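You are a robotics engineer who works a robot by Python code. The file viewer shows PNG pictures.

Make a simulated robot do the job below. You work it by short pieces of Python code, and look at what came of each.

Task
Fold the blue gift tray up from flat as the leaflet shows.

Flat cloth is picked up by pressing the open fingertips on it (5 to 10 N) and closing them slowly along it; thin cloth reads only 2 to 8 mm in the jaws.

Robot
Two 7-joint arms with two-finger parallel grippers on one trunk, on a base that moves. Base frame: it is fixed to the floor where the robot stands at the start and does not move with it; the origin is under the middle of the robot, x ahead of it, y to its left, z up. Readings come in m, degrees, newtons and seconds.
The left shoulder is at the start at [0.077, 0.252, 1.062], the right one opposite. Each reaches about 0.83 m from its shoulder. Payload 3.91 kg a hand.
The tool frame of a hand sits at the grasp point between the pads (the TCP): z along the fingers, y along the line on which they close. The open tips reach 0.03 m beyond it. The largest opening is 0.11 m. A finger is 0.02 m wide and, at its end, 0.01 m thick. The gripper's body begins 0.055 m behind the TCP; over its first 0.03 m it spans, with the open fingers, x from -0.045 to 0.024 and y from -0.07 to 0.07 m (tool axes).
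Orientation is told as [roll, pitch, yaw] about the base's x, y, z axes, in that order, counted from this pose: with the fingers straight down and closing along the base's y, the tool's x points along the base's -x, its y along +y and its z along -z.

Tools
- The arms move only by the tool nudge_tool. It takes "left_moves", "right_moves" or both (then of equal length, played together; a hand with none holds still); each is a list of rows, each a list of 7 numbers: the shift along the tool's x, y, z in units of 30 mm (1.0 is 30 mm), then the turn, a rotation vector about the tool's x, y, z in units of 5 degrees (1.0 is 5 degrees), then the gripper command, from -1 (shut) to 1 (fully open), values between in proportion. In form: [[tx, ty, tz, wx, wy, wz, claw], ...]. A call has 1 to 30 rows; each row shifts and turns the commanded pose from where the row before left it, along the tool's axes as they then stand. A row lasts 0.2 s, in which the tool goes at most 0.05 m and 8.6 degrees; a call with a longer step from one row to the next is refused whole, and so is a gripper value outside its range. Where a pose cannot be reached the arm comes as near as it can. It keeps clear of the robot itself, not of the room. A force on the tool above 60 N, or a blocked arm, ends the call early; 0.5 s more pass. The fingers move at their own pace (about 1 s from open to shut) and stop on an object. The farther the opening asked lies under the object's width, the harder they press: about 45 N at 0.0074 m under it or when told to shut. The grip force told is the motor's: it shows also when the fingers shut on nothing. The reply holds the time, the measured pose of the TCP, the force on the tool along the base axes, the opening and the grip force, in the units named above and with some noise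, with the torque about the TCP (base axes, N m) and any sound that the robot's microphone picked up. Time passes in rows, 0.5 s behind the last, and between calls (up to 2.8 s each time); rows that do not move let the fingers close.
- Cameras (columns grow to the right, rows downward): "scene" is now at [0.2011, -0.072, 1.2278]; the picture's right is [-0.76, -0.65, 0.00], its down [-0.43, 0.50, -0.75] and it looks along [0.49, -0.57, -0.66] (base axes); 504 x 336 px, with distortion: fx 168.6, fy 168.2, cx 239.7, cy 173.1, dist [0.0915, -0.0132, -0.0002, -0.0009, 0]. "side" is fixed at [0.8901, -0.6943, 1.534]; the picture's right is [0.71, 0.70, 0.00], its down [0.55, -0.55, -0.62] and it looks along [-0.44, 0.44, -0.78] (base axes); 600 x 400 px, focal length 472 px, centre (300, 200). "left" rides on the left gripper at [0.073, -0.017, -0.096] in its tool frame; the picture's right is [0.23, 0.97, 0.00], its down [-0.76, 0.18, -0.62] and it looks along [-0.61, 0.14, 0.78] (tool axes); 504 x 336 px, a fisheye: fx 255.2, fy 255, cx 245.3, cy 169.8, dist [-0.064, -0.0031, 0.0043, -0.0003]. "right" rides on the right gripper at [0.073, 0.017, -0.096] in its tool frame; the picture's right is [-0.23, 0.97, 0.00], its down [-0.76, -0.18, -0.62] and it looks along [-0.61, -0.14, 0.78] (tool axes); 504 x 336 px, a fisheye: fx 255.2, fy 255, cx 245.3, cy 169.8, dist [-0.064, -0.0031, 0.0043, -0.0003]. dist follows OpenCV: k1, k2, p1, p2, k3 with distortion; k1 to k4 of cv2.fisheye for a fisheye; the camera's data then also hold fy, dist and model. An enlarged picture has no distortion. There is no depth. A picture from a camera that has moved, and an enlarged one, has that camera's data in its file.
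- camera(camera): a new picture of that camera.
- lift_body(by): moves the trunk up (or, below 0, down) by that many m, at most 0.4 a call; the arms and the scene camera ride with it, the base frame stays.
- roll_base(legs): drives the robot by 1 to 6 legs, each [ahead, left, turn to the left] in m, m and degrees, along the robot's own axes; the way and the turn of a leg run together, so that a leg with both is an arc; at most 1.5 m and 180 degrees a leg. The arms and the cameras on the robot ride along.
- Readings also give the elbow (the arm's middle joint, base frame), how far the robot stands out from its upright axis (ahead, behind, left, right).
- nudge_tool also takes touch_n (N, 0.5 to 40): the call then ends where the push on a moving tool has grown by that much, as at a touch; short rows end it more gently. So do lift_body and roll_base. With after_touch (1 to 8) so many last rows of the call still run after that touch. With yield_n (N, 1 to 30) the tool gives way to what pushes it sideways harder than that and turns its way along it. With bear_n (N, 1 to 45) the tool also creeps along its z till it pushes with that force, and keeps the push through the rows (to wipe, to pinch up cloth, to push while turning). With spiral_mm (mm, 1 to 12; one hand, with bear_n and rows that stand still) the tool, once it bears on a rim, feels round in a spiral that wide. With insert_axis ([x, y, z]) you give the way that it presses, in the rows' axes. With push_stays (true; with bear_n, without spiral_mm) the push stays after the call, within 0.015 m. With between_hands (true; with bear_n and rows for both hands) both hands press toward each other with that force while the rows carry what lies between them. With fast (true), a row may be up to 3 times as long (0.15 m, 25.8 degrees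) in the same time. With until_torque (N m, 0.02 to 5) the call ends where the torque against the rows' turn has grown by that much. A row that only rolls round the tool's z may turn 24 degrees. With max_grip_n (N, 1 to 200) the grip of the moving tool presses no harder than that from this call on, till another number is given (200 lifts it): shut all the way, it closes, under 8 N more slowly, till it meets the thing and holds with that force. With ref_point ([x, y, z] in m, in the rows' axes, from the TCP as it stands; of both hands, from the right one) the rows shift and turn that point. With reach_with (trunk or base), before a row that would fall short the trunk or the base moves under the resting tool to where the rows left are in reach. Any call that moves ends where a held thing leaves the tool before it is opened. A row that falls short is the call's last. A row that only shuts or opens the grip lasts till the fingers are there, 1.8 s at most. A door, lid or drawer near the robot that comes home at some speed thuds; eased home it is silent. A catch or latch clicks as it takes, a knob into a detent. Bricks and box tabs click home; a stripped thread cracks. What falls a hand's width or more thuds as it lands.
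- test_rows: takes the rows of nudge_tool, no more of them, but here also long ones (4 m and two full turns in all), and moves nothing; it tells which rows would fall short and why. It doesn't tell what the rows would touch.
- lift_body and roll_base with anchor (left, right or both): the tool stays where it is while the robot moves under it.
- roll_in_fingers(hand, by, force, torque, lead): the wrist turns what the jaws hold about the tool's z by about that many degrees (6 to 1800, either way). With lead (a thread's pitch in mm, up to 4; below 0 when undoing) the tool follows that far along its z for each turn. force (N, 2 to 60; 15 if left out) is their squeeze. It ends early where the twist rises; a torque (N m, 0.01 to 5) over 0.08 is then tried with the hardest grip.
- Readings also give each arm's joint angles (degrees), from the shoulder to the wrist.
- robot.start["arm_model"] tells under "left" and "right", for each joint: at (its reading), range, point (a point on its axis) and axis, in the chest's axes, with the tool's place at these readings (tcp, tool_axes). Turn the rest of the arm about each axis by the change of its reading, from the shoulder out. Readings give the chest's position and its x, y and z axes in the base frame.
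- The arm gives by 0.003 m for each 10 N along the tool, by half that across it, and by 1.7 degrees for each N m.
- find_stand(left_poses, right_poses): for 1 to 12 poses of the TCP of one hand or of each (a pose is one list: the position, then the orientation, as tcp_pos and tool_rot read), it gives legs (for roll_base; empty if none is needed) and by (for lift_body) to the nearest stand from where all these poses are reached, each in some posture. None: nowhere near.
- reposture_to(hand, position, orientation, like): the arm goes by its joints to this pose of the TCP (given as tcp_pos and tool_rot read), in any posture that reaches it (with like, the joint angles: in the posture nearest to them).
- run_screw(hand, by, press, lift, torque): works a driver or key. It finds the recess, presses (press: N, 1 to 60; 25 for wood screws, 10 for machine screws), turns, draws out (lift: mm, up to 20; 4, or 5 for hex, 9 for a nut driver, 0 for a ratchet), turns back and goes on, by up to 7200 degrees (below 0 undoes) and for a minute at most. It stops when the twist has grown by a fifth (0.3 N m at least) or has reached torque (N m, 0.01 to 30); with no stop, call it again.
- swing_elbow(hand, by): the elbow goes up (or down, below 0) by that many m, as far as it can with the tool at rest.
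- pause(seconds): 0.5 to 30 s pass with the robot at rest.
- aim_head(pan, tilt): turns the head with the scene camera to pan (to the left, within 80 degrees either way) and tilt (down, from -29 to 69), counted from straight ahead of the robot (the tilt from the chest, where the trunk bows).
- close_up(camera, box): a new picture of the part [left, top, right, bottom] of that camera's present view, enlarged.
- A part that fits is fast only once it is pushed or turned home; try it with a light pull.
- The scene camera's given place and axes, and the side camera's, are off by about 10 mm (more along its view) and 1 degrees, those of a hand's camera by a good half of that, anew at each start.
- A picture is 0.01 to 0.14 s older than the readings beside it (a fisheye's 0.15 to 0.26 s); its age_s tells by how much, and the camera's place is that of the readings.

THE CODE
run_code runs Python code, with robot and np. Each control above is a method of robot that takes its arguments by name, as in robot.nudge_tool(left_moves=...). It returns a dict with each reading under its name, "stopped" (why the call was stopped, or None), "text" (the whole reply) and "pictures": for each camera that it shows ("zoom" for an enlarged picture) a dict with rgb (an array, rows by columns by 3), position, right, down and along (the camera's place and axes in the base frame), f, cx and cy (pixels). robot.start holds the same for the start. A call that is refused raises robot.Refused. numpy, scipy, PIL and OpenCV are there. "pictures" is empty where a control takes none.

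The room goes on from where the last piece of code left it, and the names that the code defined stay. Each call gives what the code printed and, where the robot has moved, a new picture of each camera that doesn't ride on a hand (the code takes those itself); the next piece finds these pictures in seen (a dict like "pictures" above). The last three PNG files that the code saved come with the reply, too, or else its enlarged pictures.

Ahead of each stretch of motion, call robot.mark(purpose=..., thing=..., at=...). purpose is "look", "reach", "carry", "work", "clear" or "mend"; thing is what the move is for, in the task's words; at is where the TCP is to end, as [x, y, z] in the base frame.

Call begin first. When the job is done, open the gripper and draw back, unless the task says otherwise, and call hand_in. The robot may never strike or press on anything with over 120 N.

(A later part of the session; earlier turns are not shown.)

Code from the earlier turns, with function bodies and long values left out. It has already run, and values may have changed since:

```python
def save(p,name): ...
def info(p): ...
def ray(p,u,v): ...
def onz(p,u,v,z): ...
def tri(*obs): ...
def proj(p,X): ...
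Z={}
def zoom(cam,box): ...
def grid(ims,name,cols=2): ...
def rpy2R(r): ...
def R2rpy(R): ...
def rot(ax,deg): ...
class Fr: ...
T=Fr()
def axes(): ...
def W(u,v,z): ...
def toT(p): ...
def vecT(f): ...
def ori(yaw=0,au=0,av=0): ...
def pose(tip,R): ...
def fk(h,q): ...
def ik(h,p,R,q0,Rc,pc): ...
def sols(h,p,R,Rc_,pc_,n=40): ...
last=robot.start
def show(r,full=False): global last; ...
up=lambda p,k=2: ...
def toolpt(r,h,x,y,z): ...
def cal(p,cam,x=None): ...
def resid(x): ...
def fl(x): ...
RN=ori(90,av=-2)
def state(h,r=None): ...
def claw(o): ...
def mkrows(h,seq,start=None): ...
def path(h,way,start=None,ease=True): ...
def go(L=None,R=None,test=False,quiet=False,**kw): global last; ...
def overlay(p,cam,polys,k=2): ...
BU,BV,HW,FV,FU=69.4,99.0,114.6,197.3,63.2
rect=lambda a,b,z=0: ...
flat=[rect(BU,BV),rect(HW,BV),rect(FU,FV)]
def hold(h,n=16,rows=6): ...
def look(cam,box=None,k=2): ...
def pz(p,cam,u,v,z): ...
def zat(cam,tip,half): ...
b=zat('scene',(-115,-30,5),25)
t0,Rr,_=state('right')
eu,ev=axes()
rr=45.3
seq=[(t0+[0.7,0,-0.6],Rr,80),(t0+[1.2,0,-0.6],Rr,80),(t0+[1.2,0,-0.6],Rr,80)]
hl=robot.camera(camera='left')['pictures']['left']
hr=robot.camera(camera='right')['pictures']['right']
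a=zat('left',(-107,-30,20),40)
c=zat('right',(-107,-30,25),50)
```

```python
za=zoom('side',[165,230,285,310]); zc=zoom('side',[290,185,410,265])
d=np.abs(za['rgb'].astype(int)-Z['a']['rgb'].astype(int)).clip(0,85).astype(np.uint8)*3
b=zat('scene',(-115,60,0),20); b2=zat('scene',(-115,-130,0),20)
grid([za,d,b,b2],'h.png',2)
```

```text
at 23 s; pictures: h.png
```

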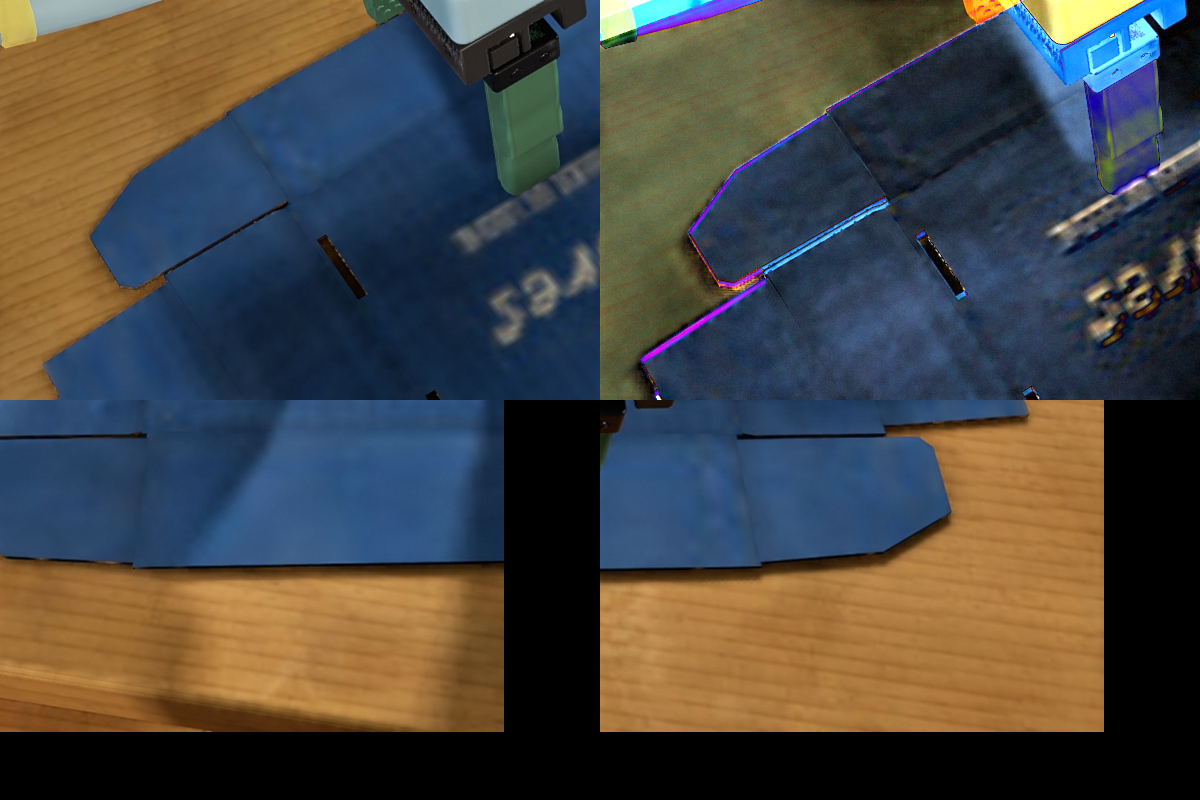

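```python
robot.mark(purpose='mend',thing='edge of the near long wall',at=fl(pose((-72,-24,1.5),RN)[:3]))
r=hold('left',24,rows=4)
r=go(R=path('right',[(3,(-75,-26,13),RN,None),(2,(-77.5,-24,3.0),None,None)]))
t0,Rr,_=state('right')
r=go(R=[(t0,Rr,80)]*5,bear_n=2.0,push_stays=True)
t0,Rr,_=state('right')
r=go(R=path('right',[(4,(-71.8,t0[1],t0[2]-0.3),None,None),(2,None,None,None)]))
a=zat('left',(-115,-24,5),30); c=zat('right',(-115,-24,0),35)
grid([a,c],'h.png',2)
```

```text
t=24.7 stop=None
 l tip [ 1.4 45.1  5.5] rpy [0.4, -25.3, -99.9] F [-0.5  1.8 24.2] M [-0.04  0.24  0.04] open 0.0302 g 0.0 q [104, 30, -77, 101, 85, -73, -23]
 r tip [-54.2 -31.   25.6] rpy [-1.7, 0.0, 80.7] F [ 1.5  0.7 -0.6] M [0.   0.04 0.  ] open 0.0797 g 0.3 q [121, 22, -92, 108, 87, -88, -4]
  | left joints allow a turn about the tool's z of: [150.0, -210.0]
t=26.9 stop=None
 l tip [ 1.4 45.1  5.5] rpy [0.4, -25.3, -99.9] F [ 0.6  1.2 24.2] M [-0.04  0.24  0.02] open 0.0302 g 0.1 q [104, 30, -77, 101, 85, -73, -23]
 r tip [-75.4 -25.    4.1] rpy [-1.8, 0.1, 80.1] F [ 0.9 -0.7  0.3] M [ 0.05 -0.02 -0.02] open 0.0797 g 0.0 q [119, 22, -94, 112, 84, -87, 0]
  | right joints allow a turn about the tool's z of: [170.0, -170.0]
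t=28.2 stop=None
 l tip [ 1.4 45.1  5.5] rpy [0.4, -25.3, -99.9] F [ 0.4  2.6 24.4] M [-0.    0.2  -0.02] open 0.0302 g 0.2 q [104, 30, -77, 101, 85, -73, -23]
 r tip [-76.5 -24.1   0.7] rpy [-2.2, 0.1, 79.9] F [ 0.2 -1.1  4.2] M [-0.03  0.19  0.13] open 0.0796 g 0.1 q [119, 22, -94, 112, 83, -86, 1]
  | right joints allow a turn about the tool's z of: [180.0, -170.0]
t=29.4 stop=None
 l tip [ 1.4 45.   5.5] rpy [0.5, -25.3, -99.9] F [ 1.4  2.7 23.2] M [-0.    0.18  0.03] open 0.0302 g 0.1 q [104, 30, -77, 101, 85, -73, -23]
 r tip [-73.2 -25.4   0.6] rpy [-1.4, 0.2, 80.0] F [-5.1 -0.5  2.7] M [-0.02  0.33  0.07] open 0.0804 g 1.8 q [118, 22, -94, 111, 84, -86, 0]
  | right joints allow a turn about the tool's z of: [170.0, -170.0]
at 29 s; pictures: scene, side, h.png
```

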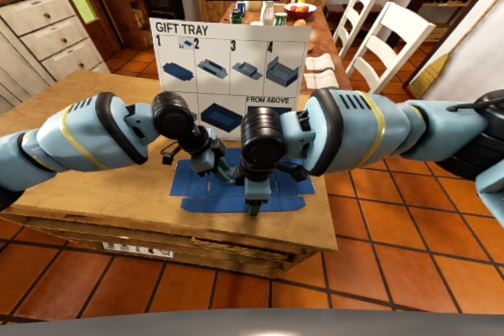

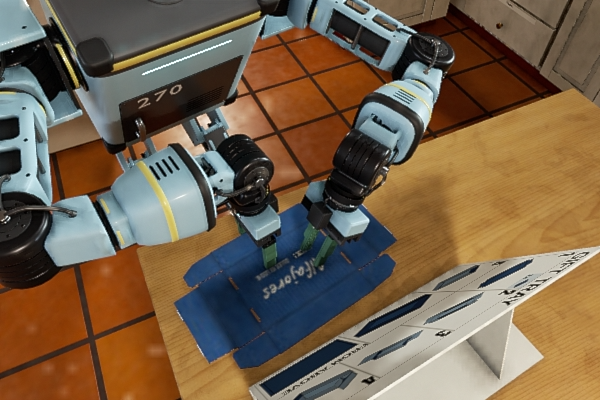

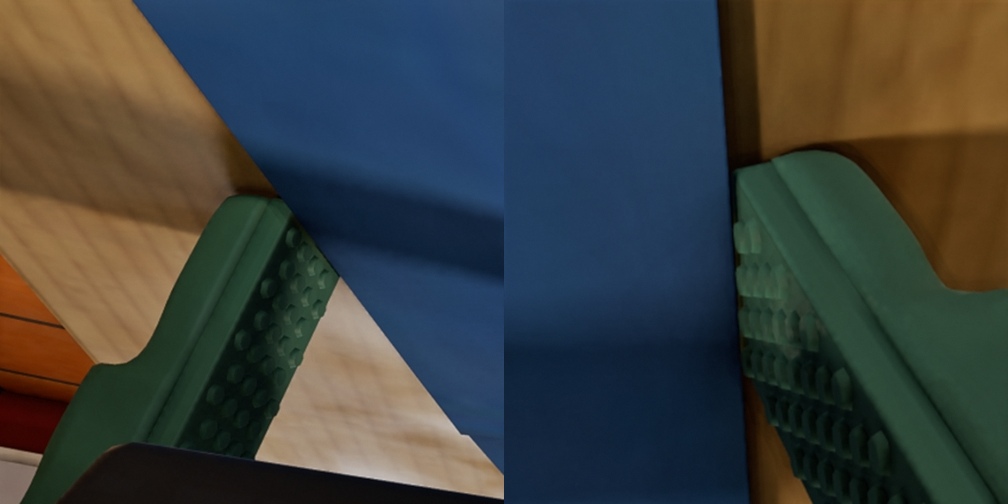

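```python
t0,Rr,_=state('right'); tN0=t0.copy()
robot.mark(purpose='work',thing='fold up the near long wall',at=fl(pose((-68,-25,17),RN)[:3]))
seq=[(t0+[0.9,0,0],Rr,80)]
for th in (2.5,7,13,19,23):
    a=np.radians(th); seq.append((t0+[1.1+rr*(1-np.cos(a)),0,0.5+rr*np.sin(a)],Rr,80))
r=go(R=seq)
hl=robot.camera(camera='left')['pictures']['left']; hr=robot.camera(camera='right')['pictures']['right']
a=zat('left',(-110,-24,17),40); c=zat('right',(-110,-24,17),40)
grid([hl,hr,a,c],'h.png',2)
```

```text
t=30.9 stop=None
 l tip [ 1.5 44.9  5.5] rpy [0.4, -25.4, -99.7] F [ 1.3  1.5 23.7] M [-0.06  0.14  0.04] open 0.0302 g 0.1 q [104, 30, -77, 101, 85, -73, -23]
 r tip [-71.1 -24.3  16.7] rpy [-1.6, 0.2, 80.2] F [-6.6 -0.8 -0.7] M [-0.05  0.14  0.06] open 0.0808 g 3.4 q [120, 22, -92, 111, 85, -88, -1]
  | right joints allow a turn about the tool's z of: [170.0, -170.0]
at 31 s; pictures: scene, side, h.png
```

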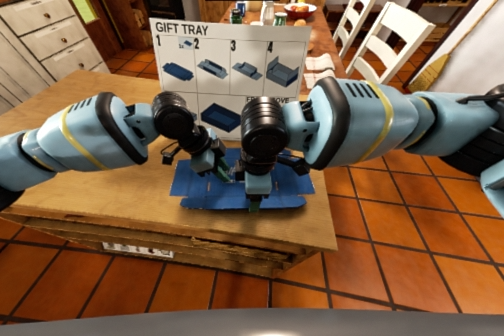

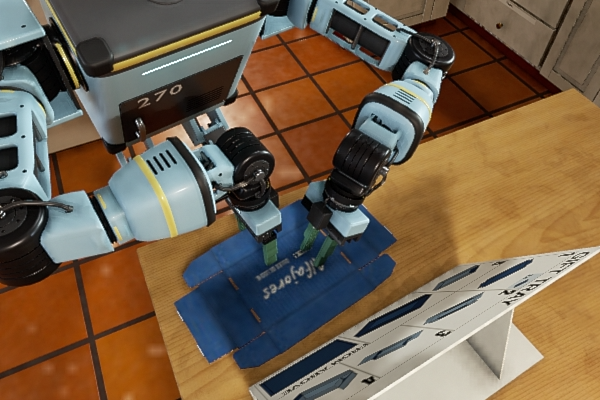

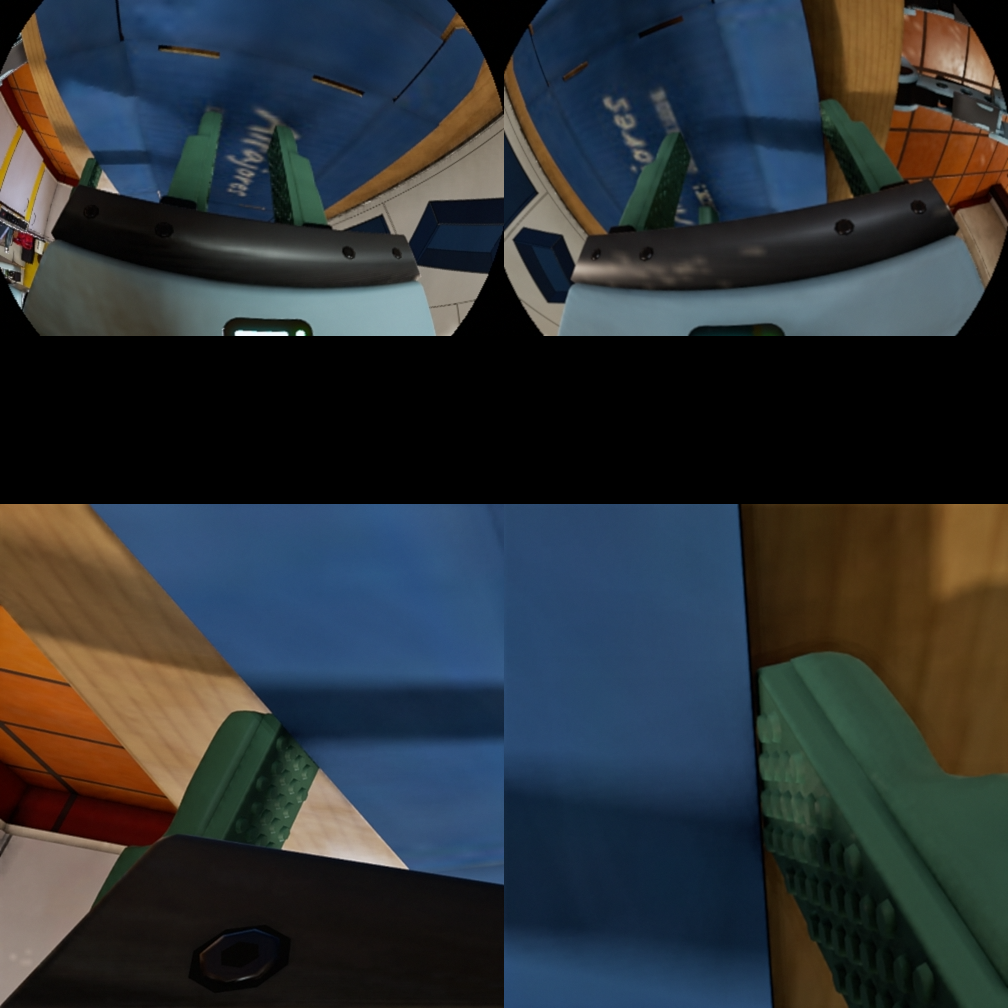

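```python
t1,Rr,_=state('right')
robot.mark(purpose='work',thing='fold up the near long wall',at=fl(pose((-15,-24,29),RN)[:3]))
th0=np.degrees(np.arcsin((t1[2]-tN0[2])/rr)); print(th0)
def arcoff(th,N=7.5,Ft=3.3):
    a=np.radians(th); return np.array([rr*(1-np.cos(a))+0.3*(N*np.cos(a)+Ft*np.sin(a)),0,rr*np.sin(a)+0.3*(-N*np.sin(a)+Ft*np.cos(a))])
o0=np.array([rr*(1-np.cos(np.radians(th0)))+0.3*6.6,0,rr*np.sin(np.radians(th0))+0.2])
seq=[(t1+arcoff(th)-o0,Rr,80) for th in (25,32,40,48,56,63)]
r=go(R=seq)
F=vecT(r['right_contact_force'])
if F[0]<-1.5:
    t2,_,_=state('right')
    r=go(R=path('right',[(3,(-32,-24,33),None,None),(4,(-14.5,-24,28),None,None)]))
hl=robot.camera(camera='left')['pictures']['left']; hr=robot.camera(camera='right')['pictures']['right']
a=zoom('side',[165,215,315,315]); c=zoom('scene',[165,140,330,250])
grid([hl,hr,a,c],'h.png',2)
```

```text
20.822184983706897
t=32.6 stop=None
 l tip [ 2.  44.3  5.1] rpy [0.4, -25.4, -99.7] F [ 0.3  1.2 23.9] M [-0.05  0.18  0.1 ] open 0.0302 g 0.1 q [104, 30, -77, 101, 85, -73, -23]
 r tip [-45.6 -24.6  39.8] rpy [-1.8, 0.0, 80.0] F [-3.7  1.2  2.3] M [0.02 0.16 0.01] open 0.0805 g 0.9 q [122, 21, -90, 106, 88, -90, -5]
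  | right joints allow a turn about the tool's z of: [180.0, -160.0]
t=34.3 stop=None
 l tip [ 2.1 44.2  5.1] rpy [0.4, -25.4, -99.7] F [ 1.1  1.6 23.6] M [-0.04  0.2   0.06] open 0.0302 g 0.1 q [104, 30, -77, 101, 85, -72, -23]
 r tip [-16.2 -23.4  29.9] rpy [-2.0, 0.1, 79.8] F [-2.5  0.3  2.4] M [0.03 0.12 0.01] open 0.0803 g 1.5 q [120, 20, -90, 100, 86, -89, -10]
  | right joints allow a turn about the tool's z of: [180.0, -160.0]
at 34 s; pictures: scene, side, h.png
```

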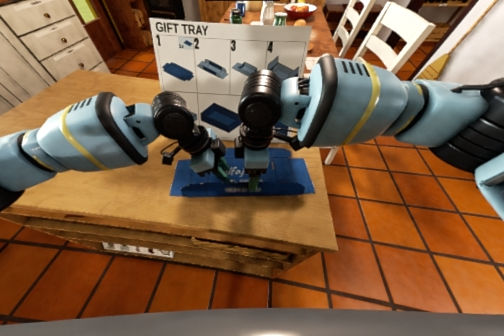

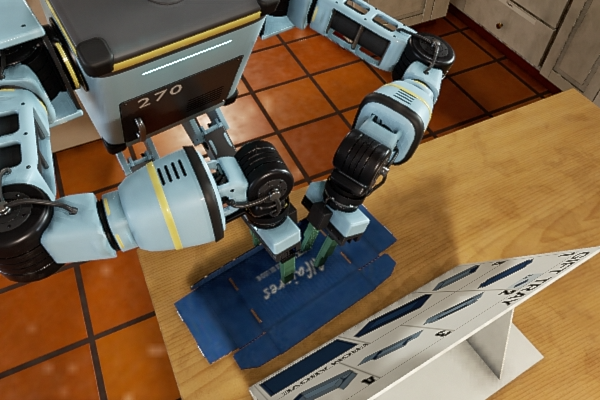

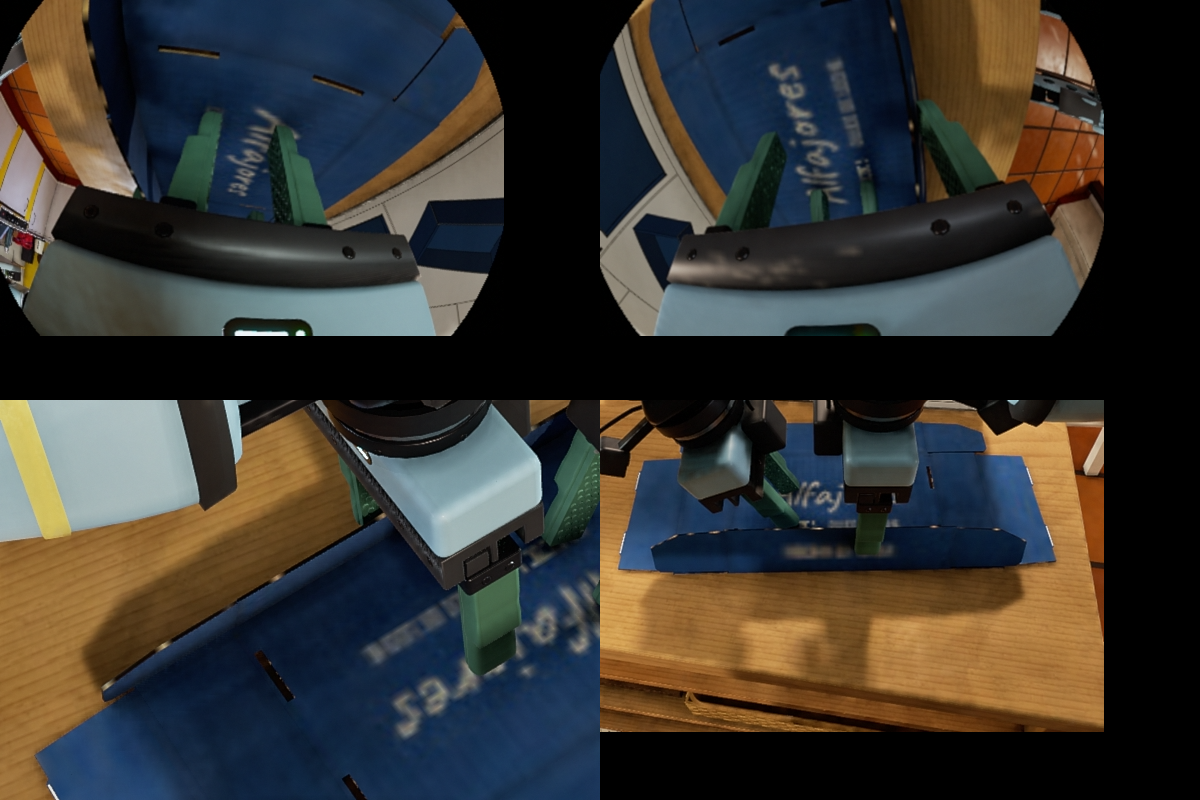

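```python
robot.mark(purpose='clear',thing='near long wall',at=fl(pose((-33,-24,42),RN)[:3]))
r=go(R=path('right',[(4,(-34,-24,41),None,None)]))
def wallpoly(su,th,h=45.3):
    a=np.radians(th); u=su*(BU+h*np.cos(a)); z=0.5+h*np.sin(a)
    return [(su*BU,-BV,0.5),(u,-BV,z),(u,BV,z),(su*BU,BV,0.5)]
hl=robot.camera(camera='left')['pictures']['left']; hr=robot.camera(camera='right')['pictures']['right']
a=zoom('side',[165,215,315,315]); c=zoom('scene',[165,140,330,250])
pl=[rect(BU,BV),wallpoly(-1,90)]
grid([overlay(hl,'left',pl,1),overlay(hr,'right',pl,1),overlay(a,'side',pl,1),overlay(c,'scene',pl,1)],'h.png',2)
```

```text
t=35.5 stop=None
 l tip [ 2.1 44.2  5.1] rpy [0.3, -25.4, -99.7] F [ 1.3  1.9 24. ] M [-0.02  0.19  0.07] open 0.0302 g 0.1 q [104, 30, -77, 101, 85, -73, -22]
 r tip [-33.1 -23.4  40. ] rpy [-2.2, 0.1, 79.8] F [-1.6  0.2 -0.6] M [0.02 0.01 0.01] open 0.0801 g 0.7 q [122, 20, -91, 104, 88, -89, -7]
  | right joints allow a turn about the tool's z of: [180.0, -160.0]
at 36 s; pictures: scene, side, h.png
```

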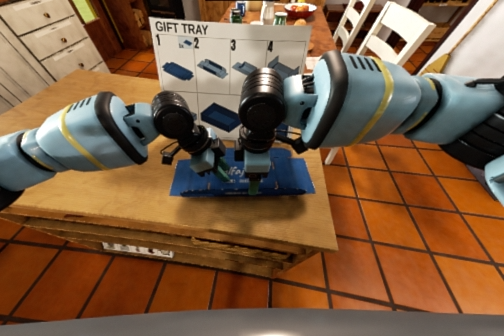

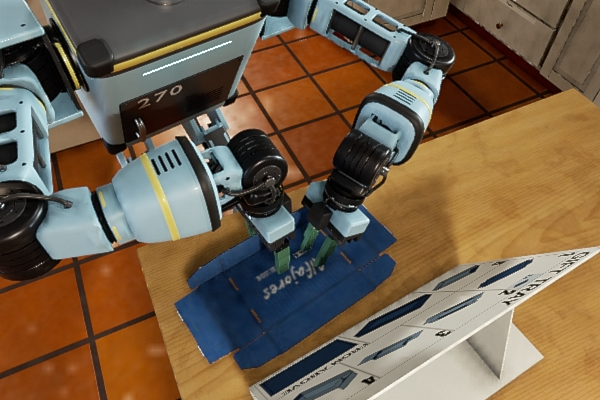

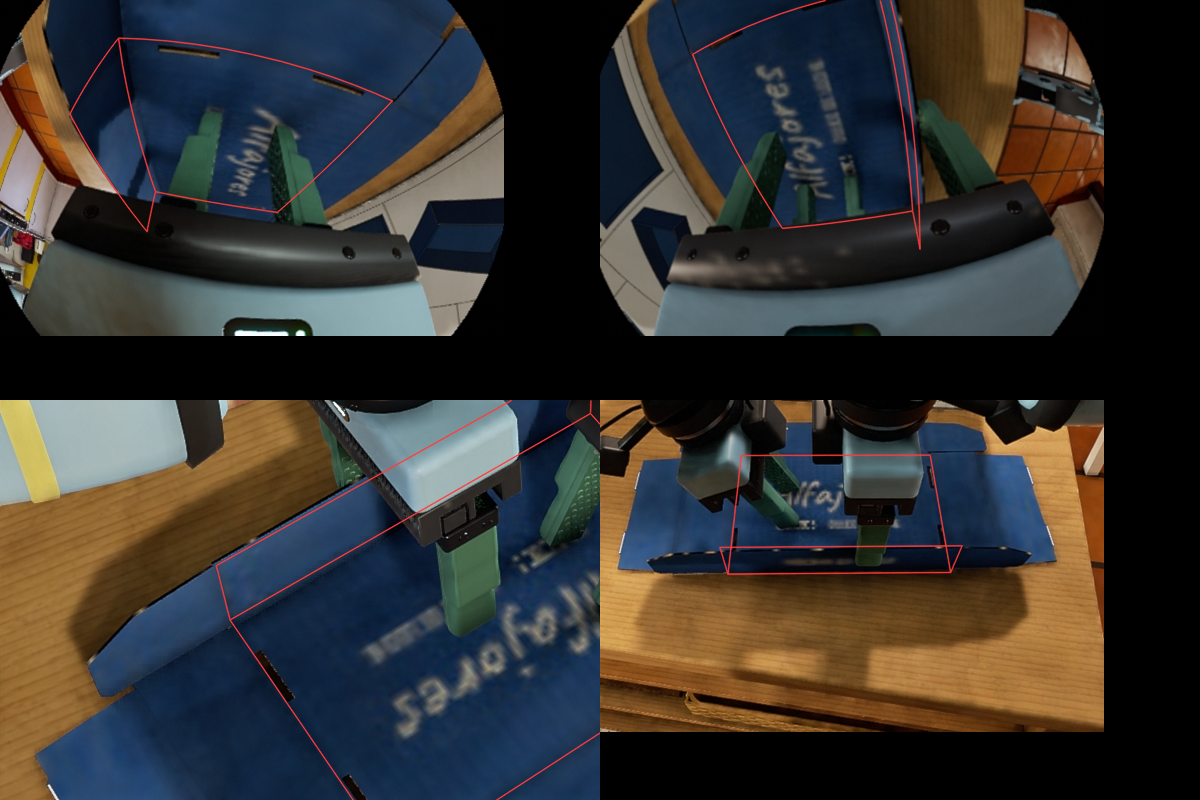

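```python
r=robot.pause(seconds=1.5); show(r)
```

```text
t=37.0 stop=None
 l tip [ 2.1 44.2  5.1] rpy [0.3, -25.4, -99.7] F [ 0.8  1.  23.8] M [-0.04  0.22  0.08] open 0.0302 g 0.0 q [104, 30, -77, 101, 85, -73, -23]
 r tip [-33.3 -23.3  40. ] rpy [-2.0, 0.1, 79.8] F [-1.   0.  -0.7] M [-0.04  0.03  0.05] open 0.0801 g 0.0 q [122, 20, -91, 104, 88, -89, -7]
at 37 s; pictures: scene, side
```

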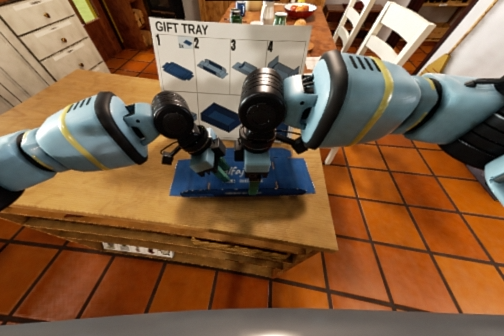

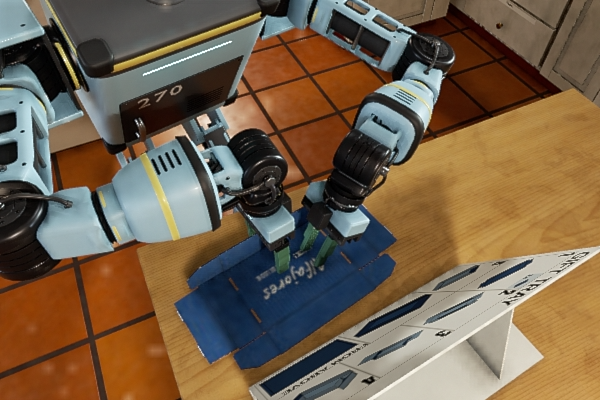

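```python
def padpos(su,th,rad):
    "tip centre (opening 80) with the pad's lower edge on the wall's outer face"
    a=np.radians(th); return (su*(BU+rad*np.cos(a)+1.5*np.sin(a)-40),-24,0.5+rad*np.sin(a)-1.5*np.cos(a)+1.4)
robot.mark(purpose='work',thing='crease the near long wall past upright',at=fl(pose(padpos(-1,140,36),RN)[:3]))
r=go(R=path('right',[(2,padpos(-1,108,37),None,None),(2,padpos(-1,128,36),None,None),(2,padpos(-1,141,36),None,None),(2,None,None,None)]))
a=zoom('side',[165,215,315,315]); c=zoom('scene',[165,140,330,250]); pl=[rect(BU,BV),wallpoly(-1,138)]
ims=[overlay(a,'side',pl,1),overlay(c,'scene',pl,1)]
robot.mark(purpose='clear',thing='near long wall',at=fl(pose((-36,-24,52),RN)[:3]))
r=go(R=path('right',[(2,padpos(-1,115,38),None,None),(3,(-38,-24,52),None,None)]))
a=zoom('side',[165,215,315,315]); c=zoom('scene',[165,140,330,250]); pl=[rect(BU,BV),wallpoly(-1,90)]
grid(ims+[overlay(a,'side',pl,1),overlay(c,'scene',pl,1)],'h.png',2)
```

```text
t=38.7 stop=None
 l tip [ 2.1 44.2  5.1] rpy [0.4, -25.4, -99.7] F [ 0.6  1.3 23.9] M [-0.08  0.2   0.07] open 0.0302 g 0.1 q [104, 30, -77, 101, 85, -73, -23]
 r tip [ -2.3 -25.2  26.7] rpy [-1.9, 0.1, 79.8] F [-1.6  0.1  1.8] M [0.01 0.12 0.03] open 0.0801 g 0.9 q [121, 20, -91, 97, 87, -88, -12]
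  | right joints allow a turn about the tool's z of: [180.0, -160.0]
t=40.2 stop=None
 l tip [ 2.1 44.2  5.1] rpy [0.3, -25.4, -99.7] F [ 1.1  1.6 24.9] M [-0.08  0.21  0.07] open 0.0302 g 0.0 q [104, 30, -77, 101, 85, -72, -23]
 r tip [-36.7 -25.2  51.2] rpy [-2.2, 0.1, 79.7] F [ 0.3 -0.2 -0.1] M [0.   0.03 0.01] open 0.0799 g 0.1 q [123, 21, -90, 105, 89, -90, -6]
  | right joints allow a turn about the tool's z of: [180.0, -160.0]
at 40 s; pictures: scene, side, h.png
```

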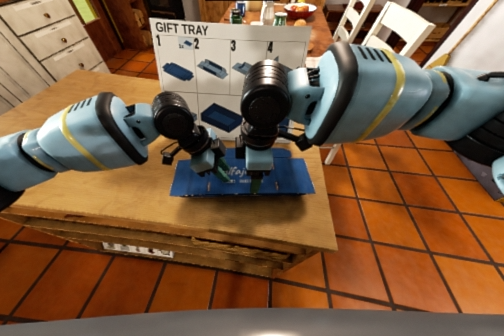

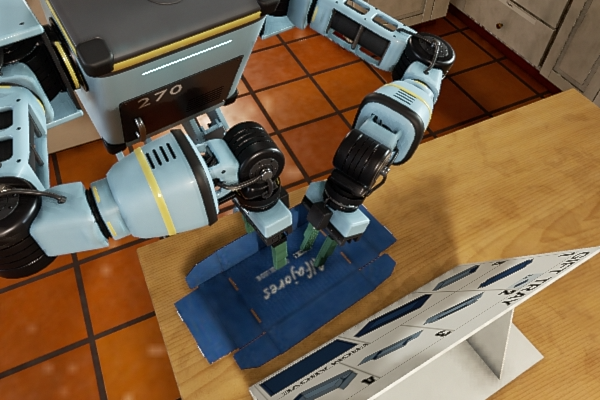

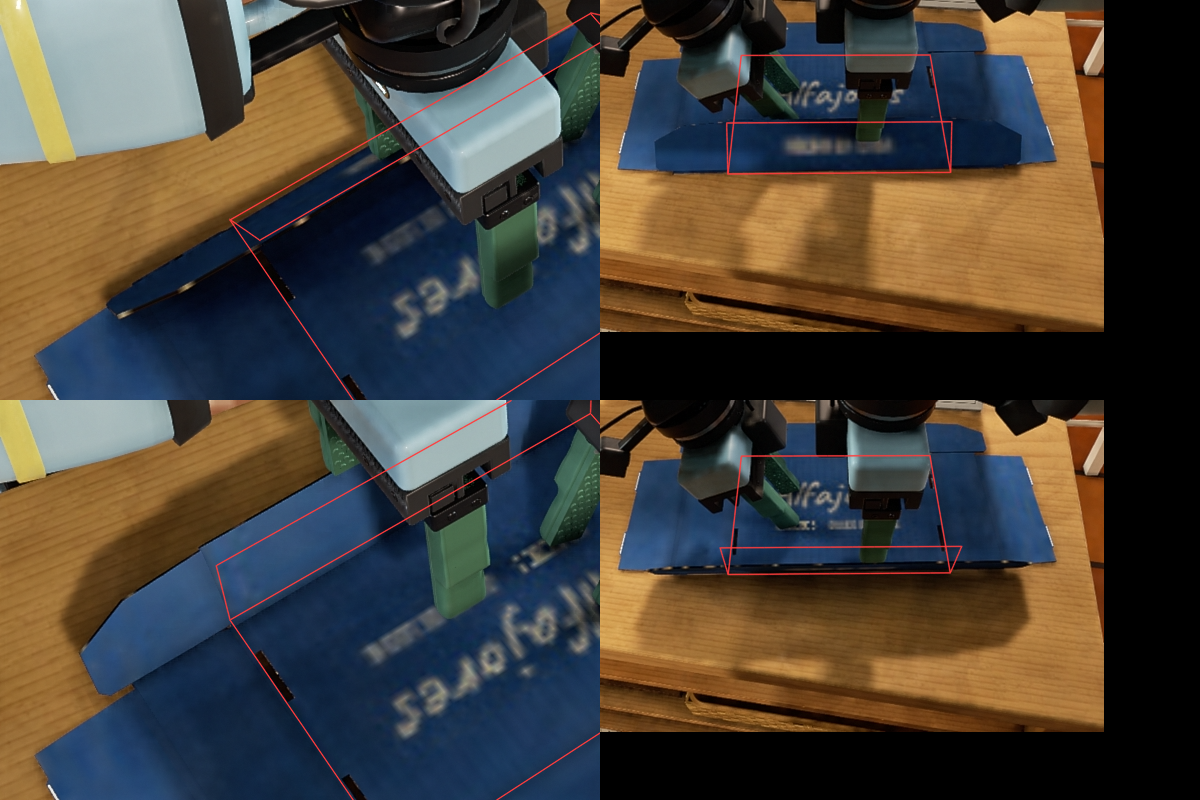

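```python
def wallangle(p,cam,u,v,su,vv):
    o,d=ray(cal(p,cam),u,v); eu,ev=axes(); X=o+d*((W(0,vv,0)-o)@ev)/(d@ev); t=toT(X); return t,np.degrees(np.arctan2(t[2]-0.5,su*t[0]-BU))
print('near wall',wallangle(a,'side',201,147,-1,-BV))
RF=ori(90,av=2)
robot.mark(purpose='reach',thing='edge of the far long wall',at=fl(pose((73,-24,1),RF)[:3]))
r=go(R=path('right',[(3,(20,-24,48),None,None),(3,(72,-24,24),RF,None),(3,(81,-24,3.5),RF,None)]))
t0,Rr,_=state('right')
r=go(R=[(t0,Rr,80)]*5,bear_n=3.0,push_stays=True)
c=zat('right',(118,-24,0),45); b=zoom('side',[180,280,330,380])
grid([c,overlay(b,'side',flat,1)],'h.png',2)
```

```text
near wall (array([-83.5769, -99.    ,  41.6646]), np.float64(70.99653045145716))
t=42.2 stop=None
 l tip [ 2.1 44.2  5.1] rpy [0.3, -25.4, -99.7] F [ 0.2  1.4 23.1] M [-0.04  0.19  0.06] open 0.0302 g 0.0 q [104, 30, -77, 101, 85, -72, -23]
 r tip [ 82.3 -21.8   1.7] rpy [1.8, -0.1, 80.4] F [0.7 0.1 1.8] M [-0.01 -0.16  0.01] open 0.08 g 0.2 q [118, 10, -91, 68, 89, -87, -32]
  | right joints allow a turn about the tool's z of: [200.0, -140.0]
t=43.4 stop=None
 l tip [ 2.  44.2  5.1] rpy [0.3, -25.4, -99.7] F [ 1.5  0.9 23.6] M [-0.08  0.16  0.08] open 0.0302 g 0.0 q [104, 30, -77, 101, 85, -72, -23]
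 r tip [ 82.3 -21.9   1.5] rpy [1.6, -0.1, 80.4] F [-0.   0.6  2.9] M [ 0.02 -0.1   0.01] open 0.0799 g 0.0 q [118, 10, -92, 69, 88, -87, -32]
  | right joints allow a turn about the tool's z of: [200.0, -140.0]
at 43 s; pictures: scene, side, h.png
```

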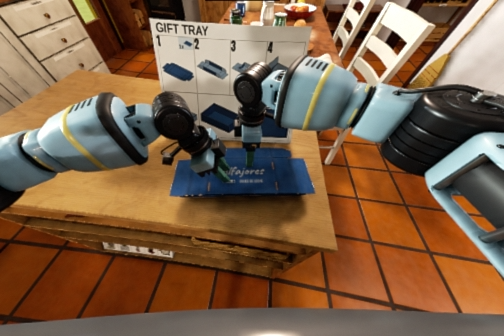

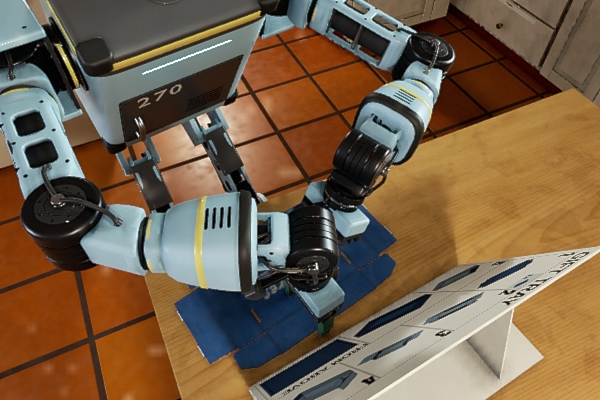

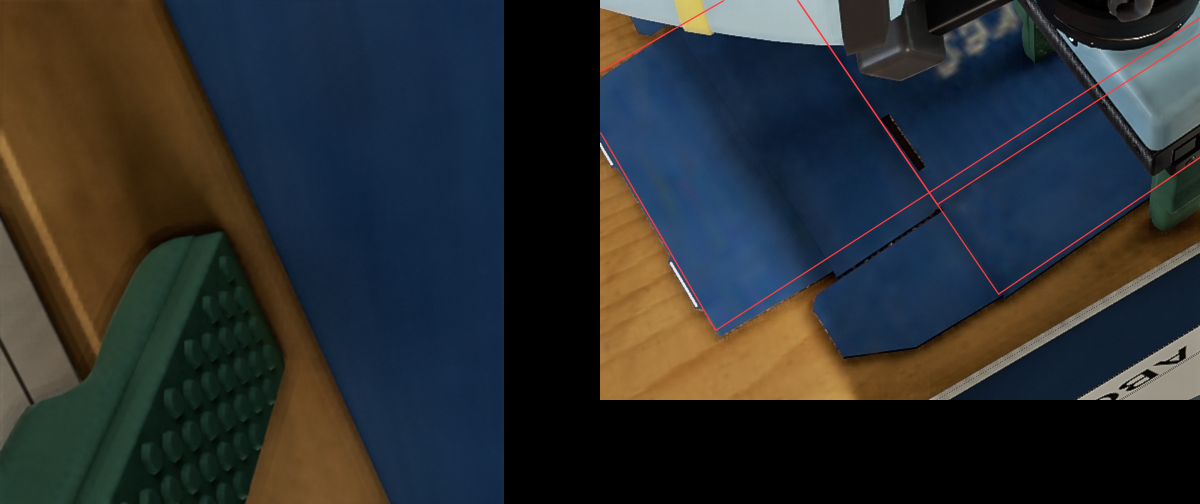

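```python
pa,pb=pz(c,'right',221,231,0),pz(c,'right',284,360,0); ea,eb=pz(c,'right',268,231,1.5),pz(c,'right',325,360,1.5)
print(pa,pb,ea,eb); gap=(pa[0]+pb[0]-ea[0]-eb[0])/2; print('gap',gap)
t0,Rr,_=state('right')
robot.mark(purpose='work',thing='fold up the far long wall',at=fl(pose((70,-22,17),RF)[:3]))
r=go(R=path('right',[(5,(t0[0]-gap-3.0,t0[1],t0[2]-0.6),None,None),(1,None,None,None)]))
a=zat('left',(115,-22,3),30); c=zat('right',(116,-22,0),35)
grid([a,c],'h.png',2)
```

```text
[122.2531 -30.2137   0.    ] [121.8259 -11.4538   0.    ] [116.5456 -29.6367   1.5   ] [116.4246 -11.142    1.5   ]
gap 5.55442910118132
t=44.7 stop=None
 l tip [ 2.  44.1  5.1] rpy [0.3, -25.4, -99.9] F [ 0.1  2.5 25.1] M [-0.04  0.21  0.07] open 0.0302 g 0.1 q [104, 30, -77, 101, 85, -72, -23]
 r tip [ 76.2 -23.7   0.3] rpy [1.2, 0.0, 80.4] F [ 6.5 -1.6  2.4] M [-0.01 -0.19  0.03] open 0.0808 g 3.2 q [118, 12, -91, 71, 88, -87, -31]
  | right joints allow a turn about the tool's z of: [200.0, -140.0]
at 45 s; pictures: scene, side, h.png
```

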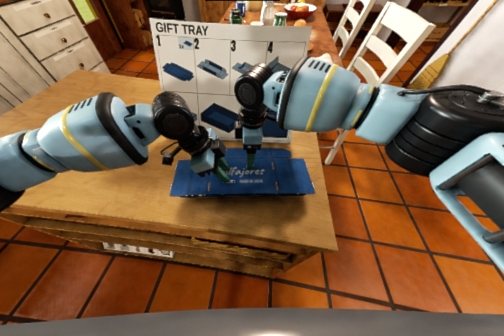

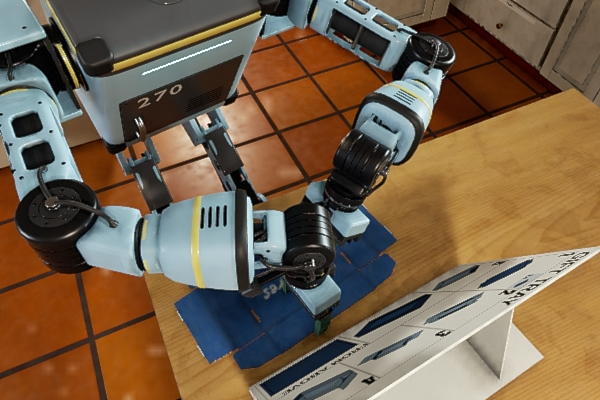

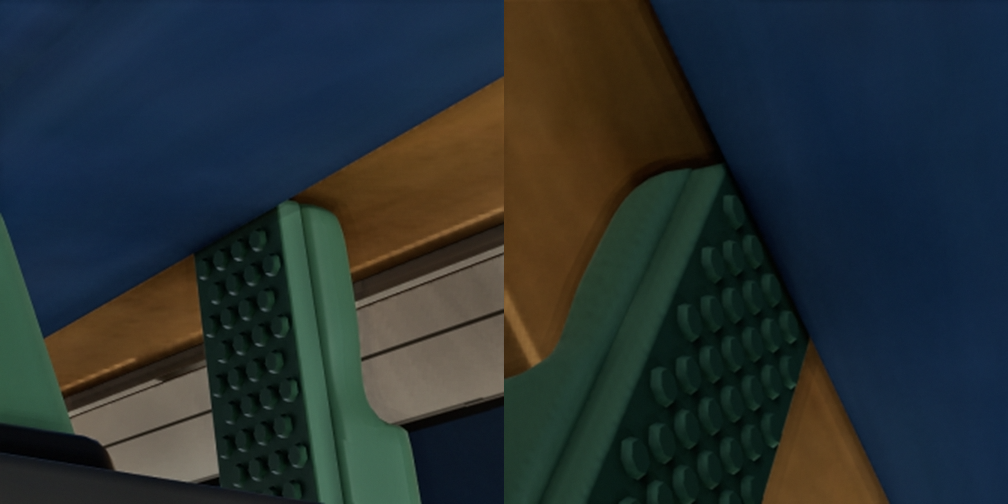

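```python
t0,Rr,_=state('right')
o0=np.array([0.3*6.5,0,-0.7])
seq=[(t0+[-1.0,0,0],Rr,80)]
for th in (2,6,12,19,27,36,45,54,62):
    d=arcoff(th,N=9.5,Ft=min(3.0,th/4))-o0; seq.append((t0+d*[-1,1,1],Rr,80))
r=go(R=seq)
F=vecT(r['right_contact_force'])
def padpos2(th,rad,su=1,du=1.0): 
    p=np.array(padpos(su,th,rad)); p[0]+=du; return p
if F[0]>1.5:
    robot.mark(purpose='work',thing='crease the far long wall past upright',at=fl(pose(padpos2(150,34),RF)[:3]))
    r=go(R=path('right',[(2,(34,-24,37),None,None),(2,padpos2(110,35),None,None),(2,padpos2(132,34),None,None),(3,padpos2(152,34),None,None),(1,None,None,None)]))
hl=robot.camera(camera='left')['pictures']['left']; hr=robot.camera(camera='right')['pictures']['right']
a=zoom('side',[180,250,360,370]); c=zoom('scene',[165,120,330,230]); pl=[rect(BU,BV),wallpoly(1,150)]
grid([overlay(hl,'left',pl,1),overlay(hr,'right',pl,1),overlay(a,'side',pl,1),overlay(c,'scene',pl,1)],'h.png',2)
```

```text
t=47.2 stop=None
 l tip [ 1.5 44.1  5.1] rpy [0.3, -25.4, -100.2] F [-0.5  1.5 23.8] M [-0.03  0.25 -0.05] open 0.0302 g 0.1 q [104, 30, -77, 101, 85, -72, -23]
 r tip [ 49.7 -24.   38.1] rpy [1.9, -0.1, 80.2] F [-0.  -0.5  0.3] M [ 0.01 -0.03  0.  ] open 0.0801 g 0.1 q [120, 14, -89, 79, 90, -91, -26]
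  | right joints allow a turn about the tool's z of: [200.0, -140.0]
at 47 s; pictures: scene, side, h.png
```

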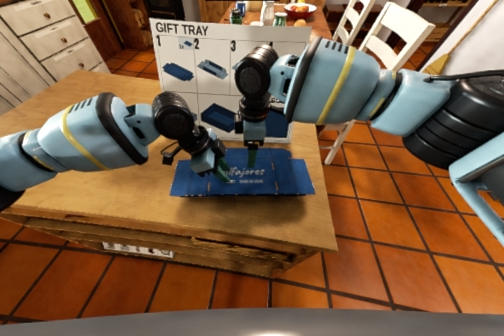

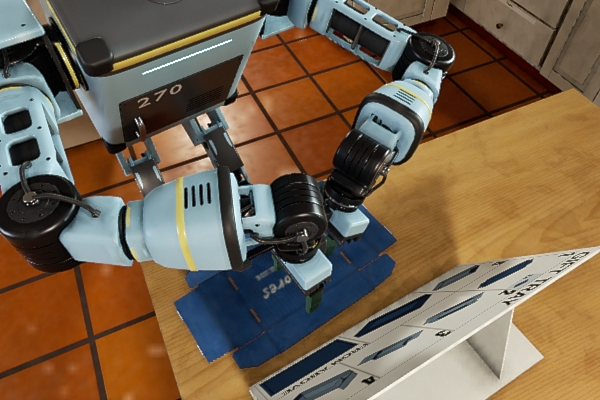

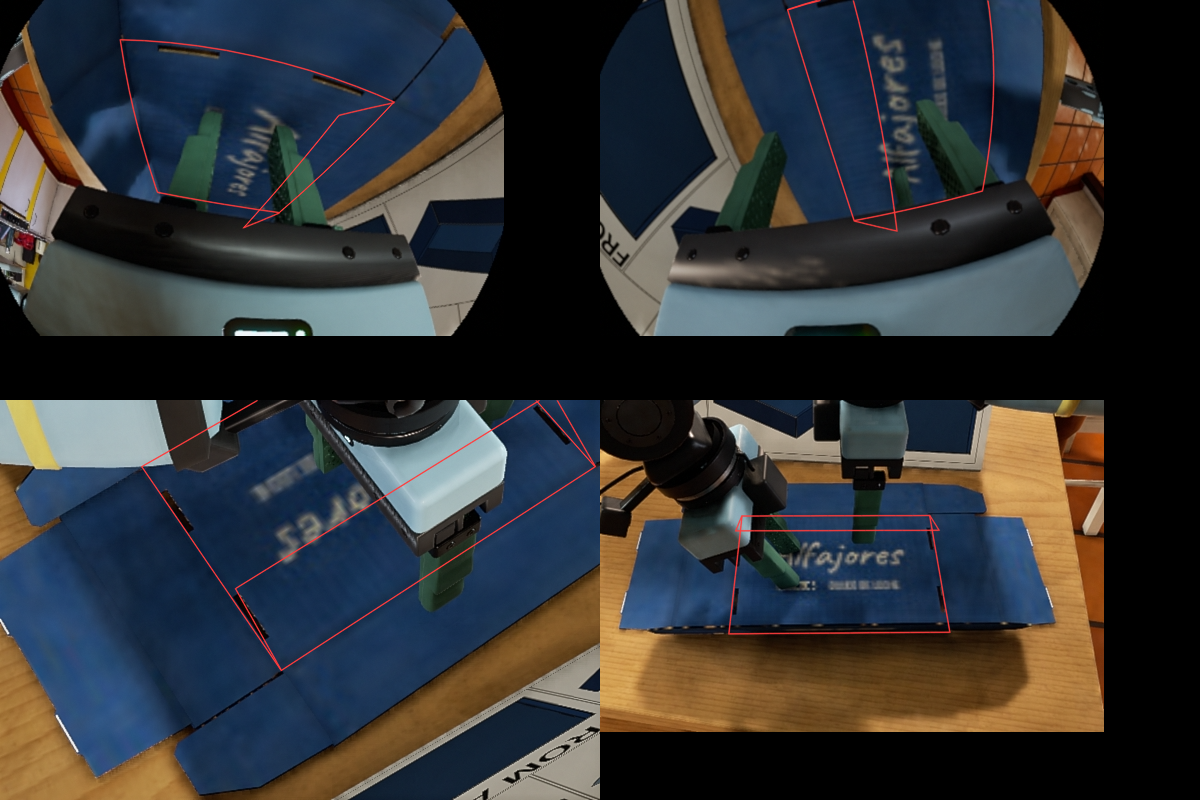

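```python
b=zoom('side',[180,295,300,375]); d=zoom('side',[290,225,410,305]); c=zat('right',(116,-40,0),35); e=zat('left',(116,60,0),40)
grid([b,Z['b'],c,e],'h.png',2)
```

```text
at 47 s; pictures: h.png
```

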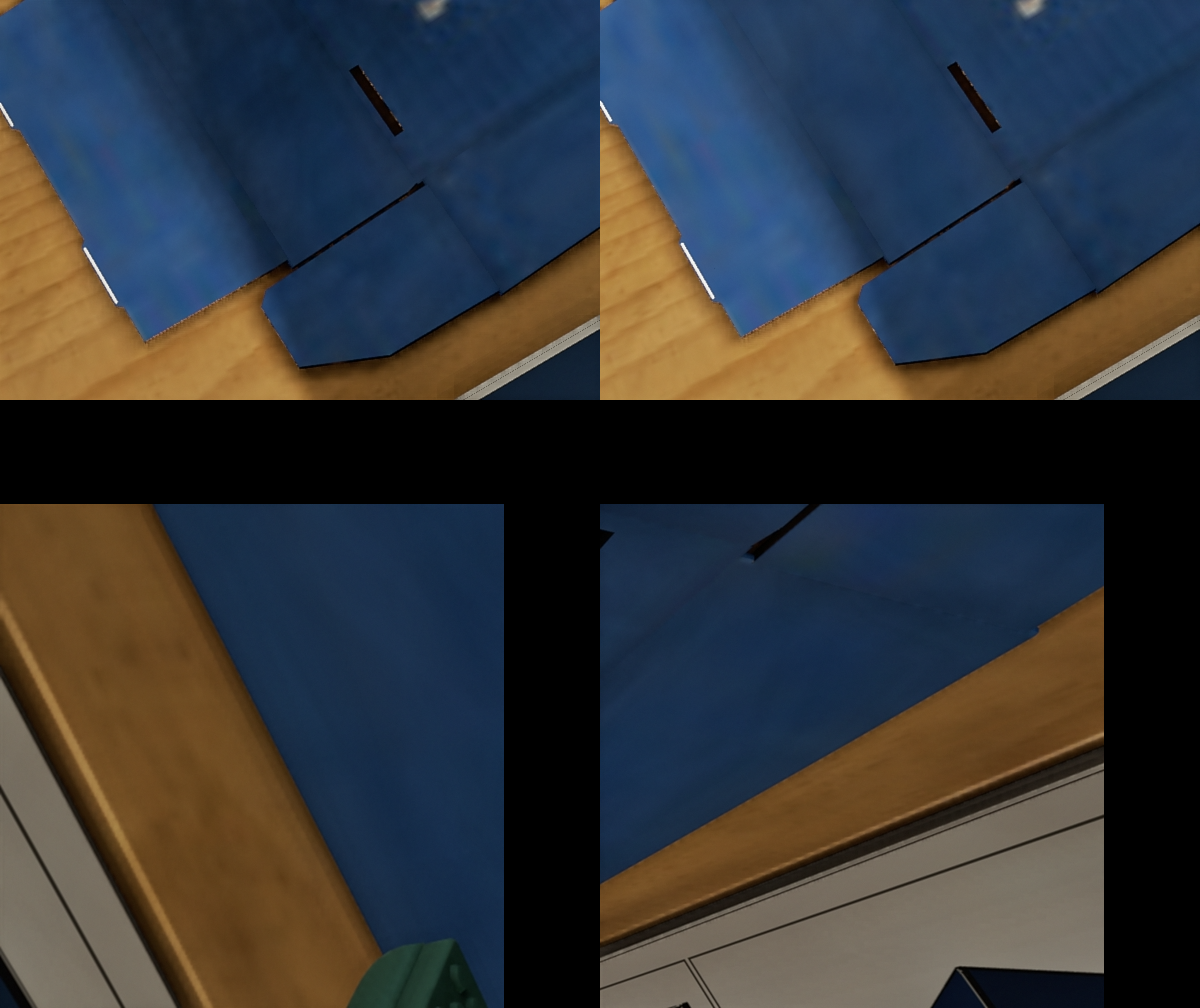

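```python
robot.mark(purpose='mend',thing='edge of the far long wall',at=fl(pose((75,-24,1),RF)[:3]))
RF=ori(90,av=1.8)
r=go(R=path('right',[(3,(76,-24,18),RF,None),(3,(80,-24,3.0),RF,None)]))
t0,Rr,_=state('right')
r=go(R=[(t0,Rr,80)]*4,bear_n=3.5,push_stays=True)
t0,Rr,_=state('right')
r=go(R=path('right',[(4,(73.6,t0[1],t0[2]-0.6),None,None),(1,None,None,None)]))
a=zat('left',(115,-22,3),20); c=zat('right',(116,-22,0),25)
grid([a,c],'h.png',2)
```

```text
t=48.6 stop=None
 l tip [ 1.5 44.1  5.1] rpy [0.3, -25.4, -100.2] F [-0.3  2.1 24.4] M [-0.04  0.23 -0.04] open 0.0302 g 0.1 q [104, 30, -77, 101, 85, -72, -23]
 r tip [ 80.2 -22.1   3.8] rpy [2.0, -0.1, 80.2] F [-0.3 -0.8  0.9] M [-0.01 -0.    0.02] open 0.0801 g 0.1 q [117, 11, -90, 69, 88, -89, -32]
  | right joints allow a turn about the tool's z of: [200.0, -140.0]
t=49.6 stop=None
 l tip [ 1.5 44.1  5.1] rpy [0.3, -25.4, -100.2] F [ 0.1  1.9 24.2] M [-0.03  0.16 -0.04] open 0.0302 g 0.0 q [104, 30, -77, 101, 85, -72, -23]
 r tip [ 79.5 -21.9   0.5] rpy [1.7, -0.1, 80.3] F [-0.8  0.3  3.7] M [-0.   -0.15 -0.04] open 0.08 g 0.1 q [117, 11, -90, 69, 87, -88, -32]
  | right joints allow a turn about the tool's z of: [200.0, -140.0]
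t=50.7 stop=None
 l tip [ 1.5 44.1  5.1] rpy [0.3, -25.4, -100.1] F [ 0.6  0.8 24.7] M [-0.03  0.22 -0.07] open 0.0302 g 0.1 q [104, 30, -77, 101, 85, -72, -23]
 r tip [ 76.3 -22.1   1.4] rpy [1.3, -0.1, 80.3] F [3.6 0.3 5. ] M [-0.02 -0.21  0.  ] open 0.0804 g 1.1 q [117, 11, -90, 71, 87, -88, -31]
  | right joints allow a turn about the tool's z of: [200.0, -140.0]
at 51 s; pictures: scene, side, h.png
```

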